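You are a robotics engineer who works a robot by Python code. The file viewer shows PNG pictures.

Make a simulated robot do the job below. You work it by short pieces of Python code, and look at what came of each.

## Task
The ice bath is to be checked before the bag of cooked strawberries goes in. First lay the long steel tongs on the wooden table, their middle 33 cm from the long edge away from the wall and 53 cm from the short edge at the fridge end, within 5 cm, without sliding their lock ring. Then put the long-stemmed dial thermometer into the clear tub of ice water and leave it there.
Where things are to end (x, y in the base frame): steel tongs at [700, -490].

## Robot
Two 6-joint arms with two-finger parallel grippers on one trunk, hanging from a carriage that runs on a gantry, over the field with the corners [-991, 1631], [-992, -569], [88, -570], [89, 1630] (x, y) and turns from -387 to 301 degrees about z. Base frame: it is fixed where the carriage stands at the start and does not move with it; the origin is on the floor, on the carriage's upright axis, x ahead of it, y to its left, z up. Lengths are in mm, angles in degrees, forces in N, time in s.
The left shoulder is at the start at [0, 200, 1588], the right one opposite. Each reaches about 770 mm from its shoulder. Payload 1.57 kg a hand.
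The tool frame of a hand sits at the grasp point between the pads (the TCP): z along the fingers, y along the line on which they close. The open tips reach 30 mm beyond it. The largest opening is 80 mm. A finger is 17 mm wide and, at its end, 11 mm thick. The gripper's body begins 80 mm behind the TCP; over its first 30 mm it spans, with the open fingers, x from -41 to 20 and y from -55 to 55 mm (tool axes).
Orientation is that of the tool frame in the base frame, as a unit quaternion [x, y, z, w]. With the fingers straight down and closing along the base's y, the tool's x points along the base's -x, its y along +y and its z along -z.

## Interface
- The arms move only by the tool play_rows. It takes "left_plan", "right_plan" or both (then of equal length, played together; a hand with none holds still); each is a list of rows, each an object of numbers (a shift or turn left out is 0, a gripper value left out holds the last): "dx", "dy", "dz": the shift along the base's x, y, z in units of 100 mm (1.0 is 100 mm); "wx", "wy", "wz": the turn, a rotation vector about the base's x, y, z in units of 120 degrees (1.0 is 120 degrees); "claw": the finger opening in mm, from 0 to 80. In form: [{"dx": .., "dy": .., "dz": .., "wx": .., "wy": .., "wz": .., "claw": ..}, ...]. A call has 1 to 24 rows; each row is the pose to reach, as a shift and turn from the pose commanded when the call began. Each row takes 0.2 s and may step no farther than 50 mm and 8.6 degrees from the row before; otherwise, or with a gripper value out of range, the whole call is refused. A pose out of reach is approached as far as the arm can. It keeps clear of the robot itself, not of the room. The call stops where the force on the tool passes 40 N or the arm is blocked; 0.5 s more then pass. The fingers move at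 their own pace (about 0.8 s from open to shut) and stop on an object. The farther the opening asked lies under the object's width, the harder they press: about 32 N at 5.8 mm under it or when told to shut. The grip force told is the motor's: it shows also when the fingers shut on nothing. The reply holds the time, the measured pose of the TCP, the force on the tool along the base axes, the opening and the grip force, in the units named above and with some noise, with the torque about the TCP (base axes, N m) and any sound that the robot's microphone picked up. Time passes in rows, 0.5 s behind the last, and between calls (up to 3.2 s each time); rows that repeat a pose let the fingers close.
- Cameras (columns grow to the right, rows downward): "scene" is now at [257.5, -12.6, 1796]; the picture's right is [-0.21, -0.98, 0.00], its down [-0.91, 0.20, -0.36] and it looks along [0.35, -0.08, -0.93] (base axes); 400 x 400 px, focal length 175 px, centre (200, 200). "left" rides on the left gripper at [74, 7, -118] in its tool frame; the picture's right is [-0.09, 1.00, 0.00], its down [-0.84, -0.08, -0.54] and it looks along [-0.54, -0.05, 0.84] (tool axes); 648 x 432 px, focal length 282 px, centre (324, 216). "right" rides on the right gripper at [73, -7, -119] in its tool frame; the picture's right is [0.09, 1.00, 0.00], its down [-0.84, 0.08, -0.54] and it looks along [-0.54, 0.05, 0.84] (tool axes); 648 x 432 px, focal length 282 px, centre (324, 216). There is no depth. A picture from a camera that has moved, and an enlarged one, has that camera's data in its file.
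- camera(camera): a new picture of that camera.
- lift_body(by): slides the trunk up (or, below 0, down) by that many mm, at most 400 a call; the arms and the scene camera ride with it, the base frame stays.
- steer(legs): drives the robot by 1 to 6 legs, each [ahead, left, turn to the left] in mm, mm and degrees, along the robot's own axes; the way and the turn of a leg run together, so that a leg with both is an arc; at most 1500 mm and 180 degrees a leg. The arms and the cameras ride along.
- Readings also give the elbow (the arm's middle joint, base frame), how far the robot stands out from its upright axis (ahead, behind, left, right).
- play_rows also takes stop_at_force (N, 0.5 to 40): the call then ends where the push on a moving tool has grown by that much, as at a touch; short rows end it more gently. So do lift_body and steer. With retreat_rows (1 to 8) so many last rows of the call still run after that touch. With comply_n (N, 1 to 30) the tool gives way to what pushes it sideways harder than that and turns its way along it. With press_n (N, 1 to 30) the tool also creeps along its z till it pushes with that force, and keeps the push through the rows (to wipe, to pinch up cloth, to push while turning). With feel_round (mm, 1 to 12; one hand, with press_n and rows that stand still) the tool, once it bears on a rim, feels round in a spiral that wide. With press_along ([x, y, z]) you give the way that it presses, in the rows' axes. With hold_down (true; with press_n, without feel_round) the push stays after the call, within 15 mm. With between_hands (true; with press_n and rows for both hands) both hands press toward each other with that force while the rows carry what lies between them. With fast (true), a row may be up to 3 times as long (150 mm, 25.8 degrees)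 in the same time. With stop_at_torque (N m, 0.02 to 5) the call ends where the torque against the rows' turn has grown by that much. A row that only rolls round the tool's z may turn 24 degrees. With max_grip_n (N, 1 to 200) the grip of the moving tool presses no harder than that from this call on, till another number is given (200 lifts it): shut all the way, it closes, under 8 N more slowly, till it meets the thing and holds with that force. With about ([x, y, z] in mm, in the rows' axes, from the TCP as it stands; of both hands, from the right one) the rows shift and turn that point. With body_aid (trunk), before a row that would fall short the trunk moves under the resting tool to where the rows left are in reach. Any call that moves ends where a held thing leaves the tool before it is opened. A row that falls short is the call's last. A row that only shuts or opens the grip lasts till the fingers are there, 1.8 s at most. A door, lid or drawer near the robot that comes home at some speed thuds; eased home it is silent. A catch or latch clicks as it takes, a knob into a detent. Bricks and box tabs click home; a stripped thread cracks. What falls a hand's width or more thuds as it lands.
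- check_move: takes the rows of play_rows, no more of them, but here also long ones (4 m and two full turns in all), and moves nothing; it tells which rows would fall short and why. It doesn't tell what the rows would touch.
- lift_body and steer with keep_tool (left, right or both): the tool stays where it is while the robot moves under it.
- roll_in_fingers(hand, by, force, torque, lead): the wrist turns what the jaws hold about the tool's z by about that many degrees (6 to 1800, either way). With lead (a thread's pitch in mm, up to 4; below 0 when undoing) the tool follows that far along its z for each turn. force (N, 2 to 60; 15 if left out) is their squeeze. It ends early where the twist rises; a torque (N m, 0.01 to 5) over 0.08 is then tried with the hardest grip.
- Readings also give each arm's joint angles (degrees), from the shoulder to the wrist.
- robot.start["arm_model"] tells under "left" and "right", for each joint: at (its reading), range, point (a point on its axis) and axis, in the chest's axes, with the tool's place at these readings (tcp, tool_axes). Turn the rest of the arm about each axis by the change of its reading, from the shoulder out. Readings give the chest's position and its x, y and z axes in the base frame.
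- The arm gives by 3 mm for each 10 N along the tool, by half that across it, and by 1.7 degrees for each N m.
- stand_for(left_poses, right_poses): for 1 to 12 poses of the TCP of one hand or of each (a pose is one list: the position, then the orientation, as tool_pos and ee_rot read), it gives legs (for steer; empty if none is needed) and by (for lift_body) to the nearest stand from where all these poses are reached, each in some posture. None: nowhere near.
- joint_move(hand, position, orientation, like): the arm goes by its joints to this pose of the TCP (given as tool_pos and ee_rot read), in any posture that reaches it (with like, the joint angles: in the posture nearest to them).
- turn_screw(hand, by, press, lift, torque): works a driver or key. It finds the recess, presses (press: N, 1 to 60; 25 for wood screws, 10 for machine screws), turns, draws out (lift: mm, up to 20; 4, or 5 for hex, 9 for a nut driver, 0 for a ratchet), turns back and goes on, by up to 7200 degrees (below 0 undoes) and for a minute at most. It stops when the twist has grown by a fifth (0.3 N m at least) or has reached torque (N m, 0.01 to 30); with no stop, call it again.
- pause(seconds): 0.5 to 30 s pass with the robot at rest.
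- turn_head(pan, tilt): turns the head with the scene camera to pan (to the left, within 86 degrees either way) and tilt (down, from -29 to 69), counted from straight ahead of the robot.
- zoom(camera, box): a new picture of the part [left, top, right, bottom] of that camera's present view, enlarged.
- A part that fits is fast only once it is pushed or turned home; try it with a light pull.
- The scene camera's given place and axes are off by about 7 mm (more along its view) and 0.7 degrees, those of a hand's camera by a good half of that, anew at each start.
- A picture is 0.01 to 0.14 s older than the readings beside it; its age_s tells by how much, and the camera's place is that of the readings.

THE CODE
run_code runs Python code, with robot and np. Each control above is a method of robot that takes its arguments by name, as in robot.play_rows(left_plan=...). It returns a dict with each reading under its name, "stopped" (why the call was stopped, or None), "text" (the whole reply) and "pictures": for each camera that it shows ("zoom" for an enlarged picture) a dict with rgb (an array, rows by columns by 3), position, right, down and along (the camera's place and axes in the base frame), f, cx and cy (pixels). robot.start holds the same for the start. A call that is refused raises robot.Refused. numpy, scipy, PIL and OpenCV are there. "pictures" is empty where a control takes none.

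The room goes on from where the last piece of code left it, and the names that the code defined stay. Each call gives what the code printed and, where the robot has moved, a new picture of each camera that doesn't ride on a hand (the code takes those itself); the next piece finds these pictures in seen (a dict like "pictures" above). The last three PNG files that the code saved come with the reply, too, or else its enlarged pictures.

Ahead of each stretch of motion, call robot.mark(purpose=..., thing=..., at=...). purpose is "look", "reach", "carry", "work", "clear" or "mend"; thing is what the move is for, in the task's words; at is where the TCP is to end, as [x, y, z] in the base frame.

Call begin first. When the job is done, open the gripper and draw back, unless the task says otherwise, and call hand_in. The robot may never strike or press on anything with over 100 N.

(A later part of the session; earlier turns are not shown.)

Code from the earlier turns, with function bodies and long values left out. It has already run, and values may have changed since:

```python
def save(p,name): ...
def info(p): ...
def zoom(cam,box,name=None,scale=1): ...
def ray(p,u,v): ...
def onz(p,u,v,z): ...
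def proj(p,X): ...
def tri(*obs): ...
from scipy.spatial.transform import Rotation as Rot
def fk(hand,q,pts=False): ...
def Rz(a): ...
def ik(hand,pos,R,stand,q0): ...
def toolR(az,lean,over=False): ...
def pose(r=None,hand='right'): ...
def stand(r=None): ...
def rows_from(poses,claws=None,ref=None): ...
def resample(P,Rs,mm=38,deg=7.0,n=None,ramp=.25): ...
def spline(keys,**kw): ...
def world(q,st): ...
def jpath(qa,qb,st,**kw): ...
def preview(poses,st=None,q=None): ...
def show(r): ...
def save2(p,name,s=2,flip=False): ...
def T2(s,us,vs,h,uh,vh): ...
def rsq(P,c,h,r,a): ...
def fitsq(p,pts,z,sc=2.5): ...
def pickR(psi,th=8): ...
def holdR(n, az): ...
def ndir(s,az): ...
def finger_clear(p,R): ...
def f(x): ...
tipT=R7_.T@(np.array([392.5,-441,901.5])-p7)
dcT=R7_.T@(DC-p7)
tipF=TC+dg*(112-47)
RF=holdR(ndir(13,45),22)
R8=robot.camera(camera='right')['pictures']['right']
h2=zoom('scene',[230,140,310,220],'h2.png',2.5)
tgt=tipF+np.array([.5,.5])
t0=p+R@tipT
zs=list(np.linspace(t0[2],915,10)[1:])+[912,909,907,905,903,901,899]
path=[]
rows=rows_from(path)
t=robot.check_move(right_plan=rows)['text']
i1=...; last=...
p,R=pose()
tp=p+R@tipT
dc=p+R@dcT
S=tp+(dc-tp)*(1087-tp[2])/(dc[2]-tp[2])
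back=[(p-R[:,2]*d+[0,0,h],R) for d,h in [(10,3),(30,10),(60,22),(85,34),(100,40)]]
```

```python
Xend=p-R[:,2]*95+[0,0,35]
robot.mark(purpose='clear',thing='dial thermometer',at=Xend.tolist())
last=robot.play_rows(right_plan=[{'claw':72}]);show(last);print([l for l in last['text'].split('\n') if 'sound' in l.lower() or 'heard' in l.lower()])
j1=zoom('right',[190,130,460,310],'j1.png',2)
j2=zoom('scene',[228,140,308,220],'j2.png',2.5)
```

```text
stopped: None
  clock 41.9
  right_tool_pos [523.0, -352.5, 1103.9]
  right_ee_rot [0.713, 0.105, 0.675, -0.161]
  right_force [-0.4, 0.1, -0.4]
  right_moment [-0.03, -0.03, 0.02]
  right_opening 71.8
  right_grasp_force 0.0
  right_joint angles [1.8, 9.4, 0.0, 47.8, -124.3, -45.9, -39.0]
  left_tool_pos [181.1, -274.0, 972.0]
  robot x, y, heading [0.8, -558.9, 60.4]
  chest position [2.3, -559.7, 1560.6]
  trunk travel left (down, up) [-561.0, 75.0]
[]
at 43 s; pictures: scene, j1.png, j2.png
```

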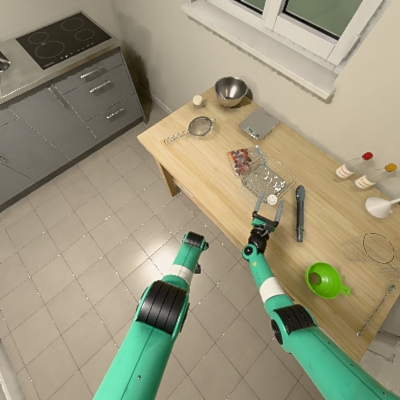

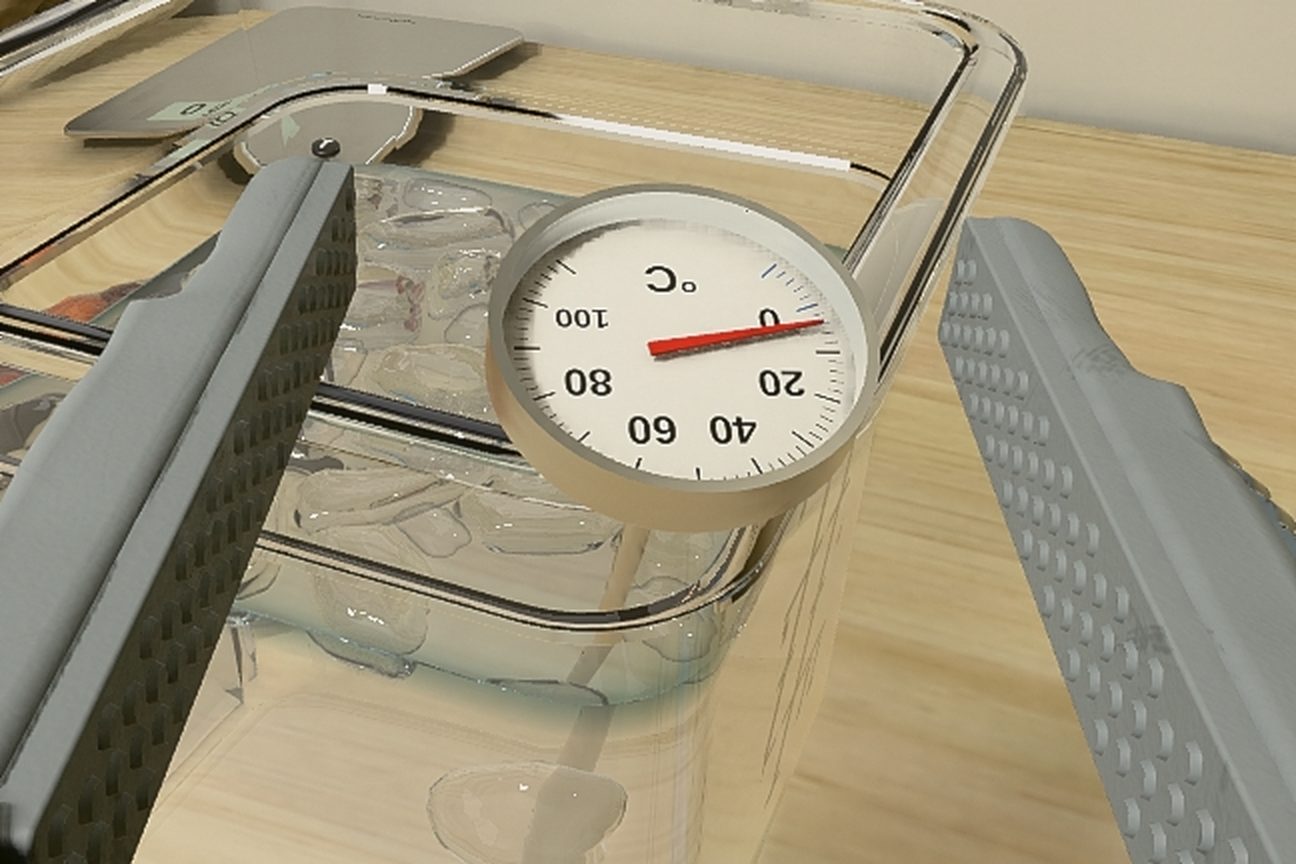

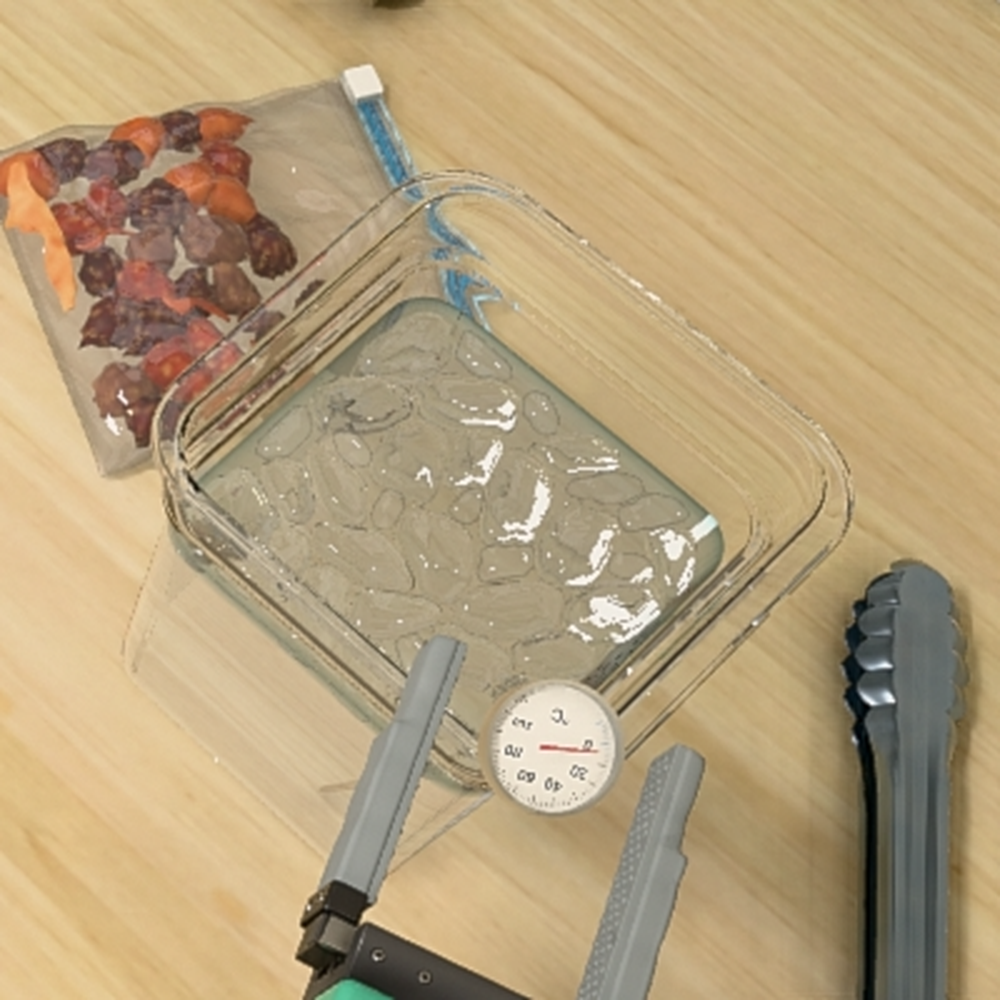

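```python
p,R=pose()
Rend=Rot.from_euler('z',8,degrees=True).as_matrix()@R
path=spline([(p,R),(p-R[:,2]*50+[0,0,20],R),(p-R[:,2]*120+[0,0,55],Rend)],mm=32,ramp=.3)
robot.mark(purpose='clear',thing='dial thermometer',at=path[-1][0].tolist())
rows=rows_from(path);t=robot.check_move(right_plan=rows)['text'];print(t)
if t.startswith('every row'):
    last=robot.play_rows(right_plan=rows);show(last)
    R10=robot.camera(camera='right')['pictures']['right'];save2(R10,'R10.png')
    k2=zoom('scene',[228,140,308,220],'k2.png',2.5)
    k3=zoom('scene',[130,60,400,330],'k3.png',2.5)
```

```text
every row is in reach
stopped: None
  clock 44.8
  right_tool_pos [410.9, -398.0, 1163.7]
  right_ee_rot [0.704, 0.154, 0.661, -0.208]
  right_force [0.7, -0.5, 0.4]
  right_moment [0.0, -0.02, 0.01]
  right_opening 71.8
  right_grasp_force 0.1
  right_joint angles [-15.0, -18.4, 0.0, 93.8, -101.1, -46.3, -66.8]
  left_tool_pos [181.1, -274.1, 971.9]
  robot x, y, heading [0.8, -558.9, 60.4]
  chest position [2.3, -559.8, 1560.6]
  trunk travel left (down, up) [-561.0, 75.0]
at 45 s; pictures: scene, R10.png, k2.png, k3.png
```

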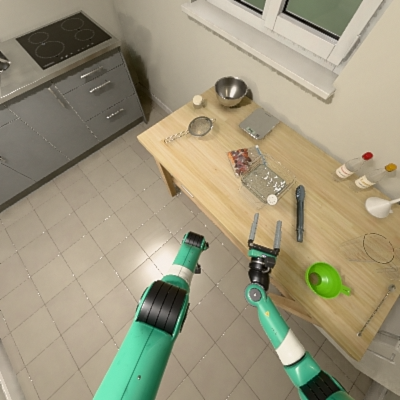

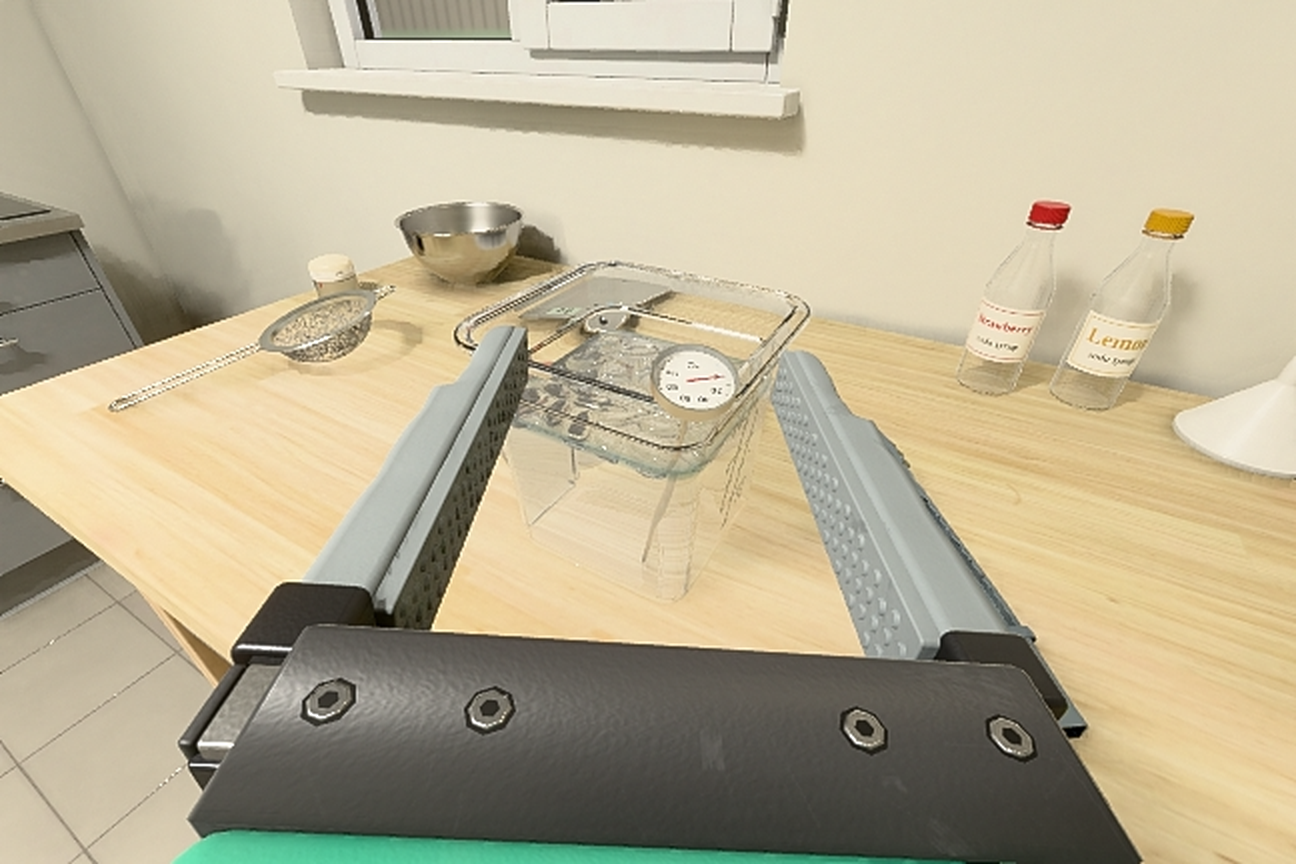

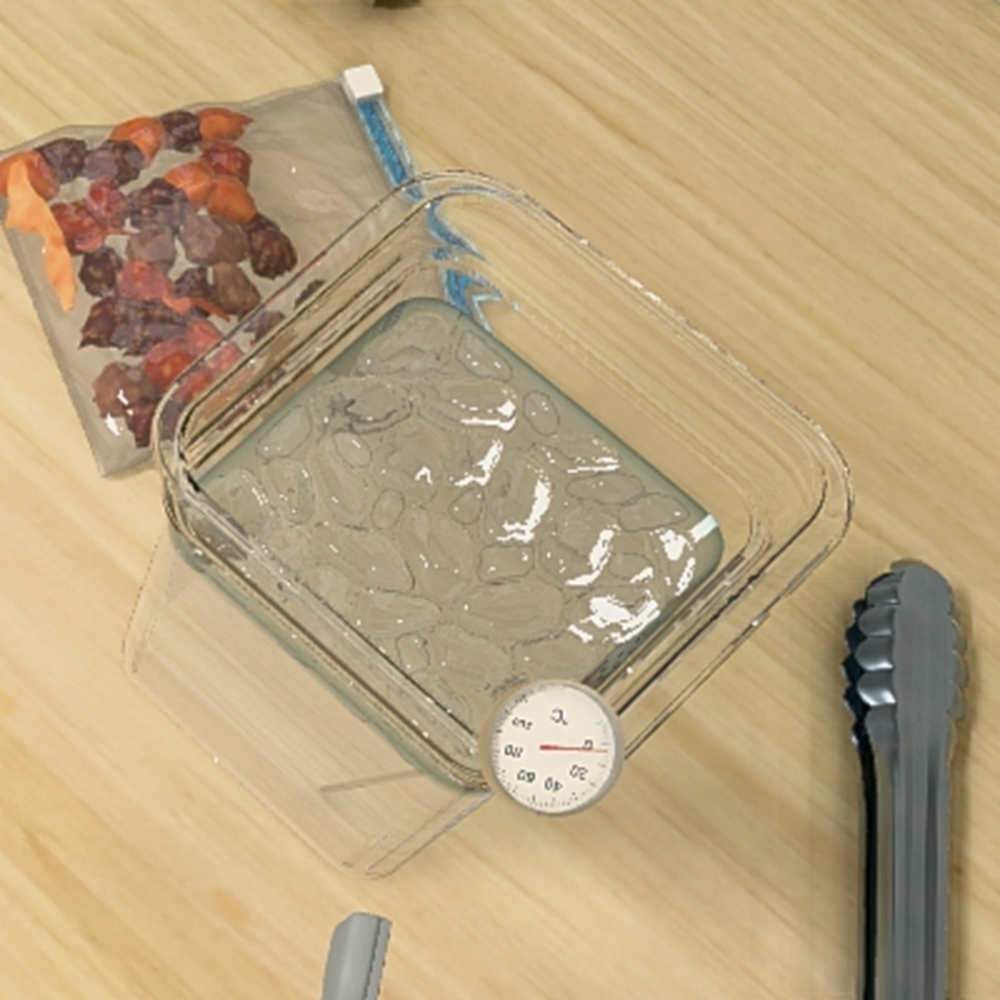

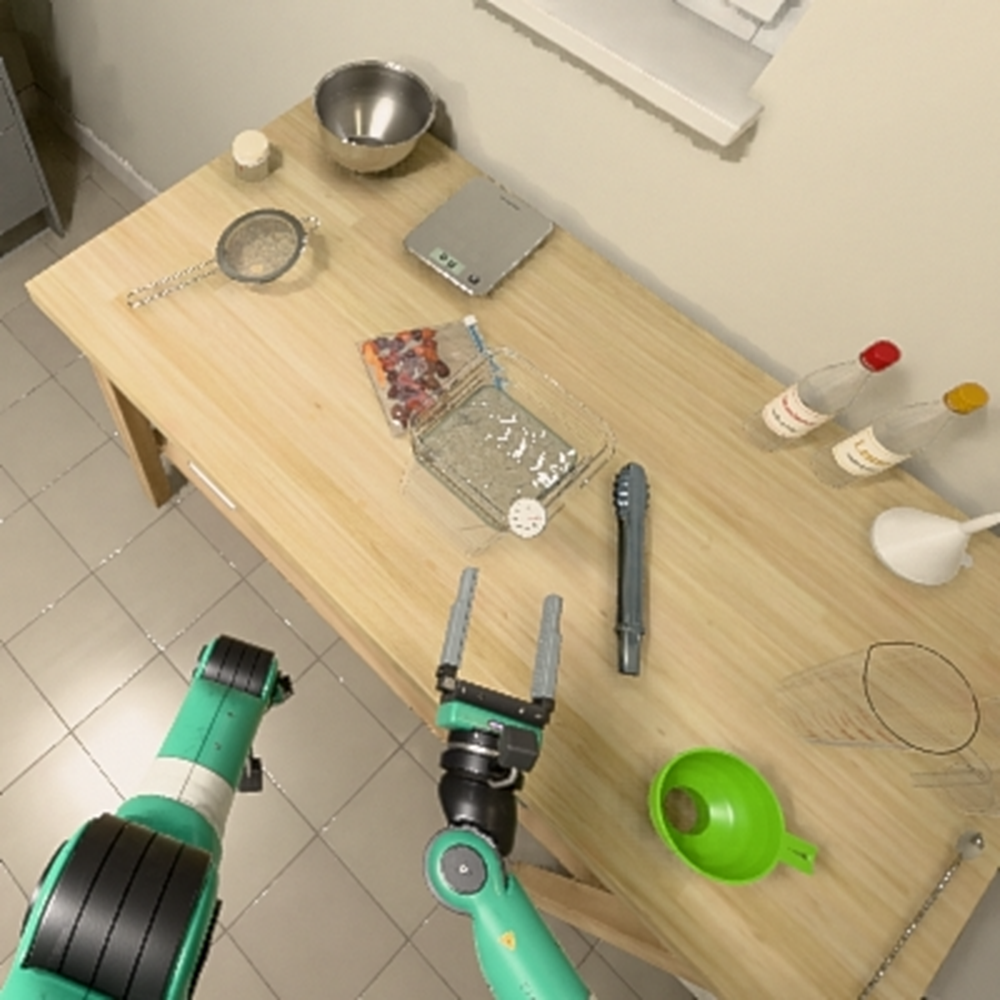

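Request:
hand_in()

```text
Handed in.
```

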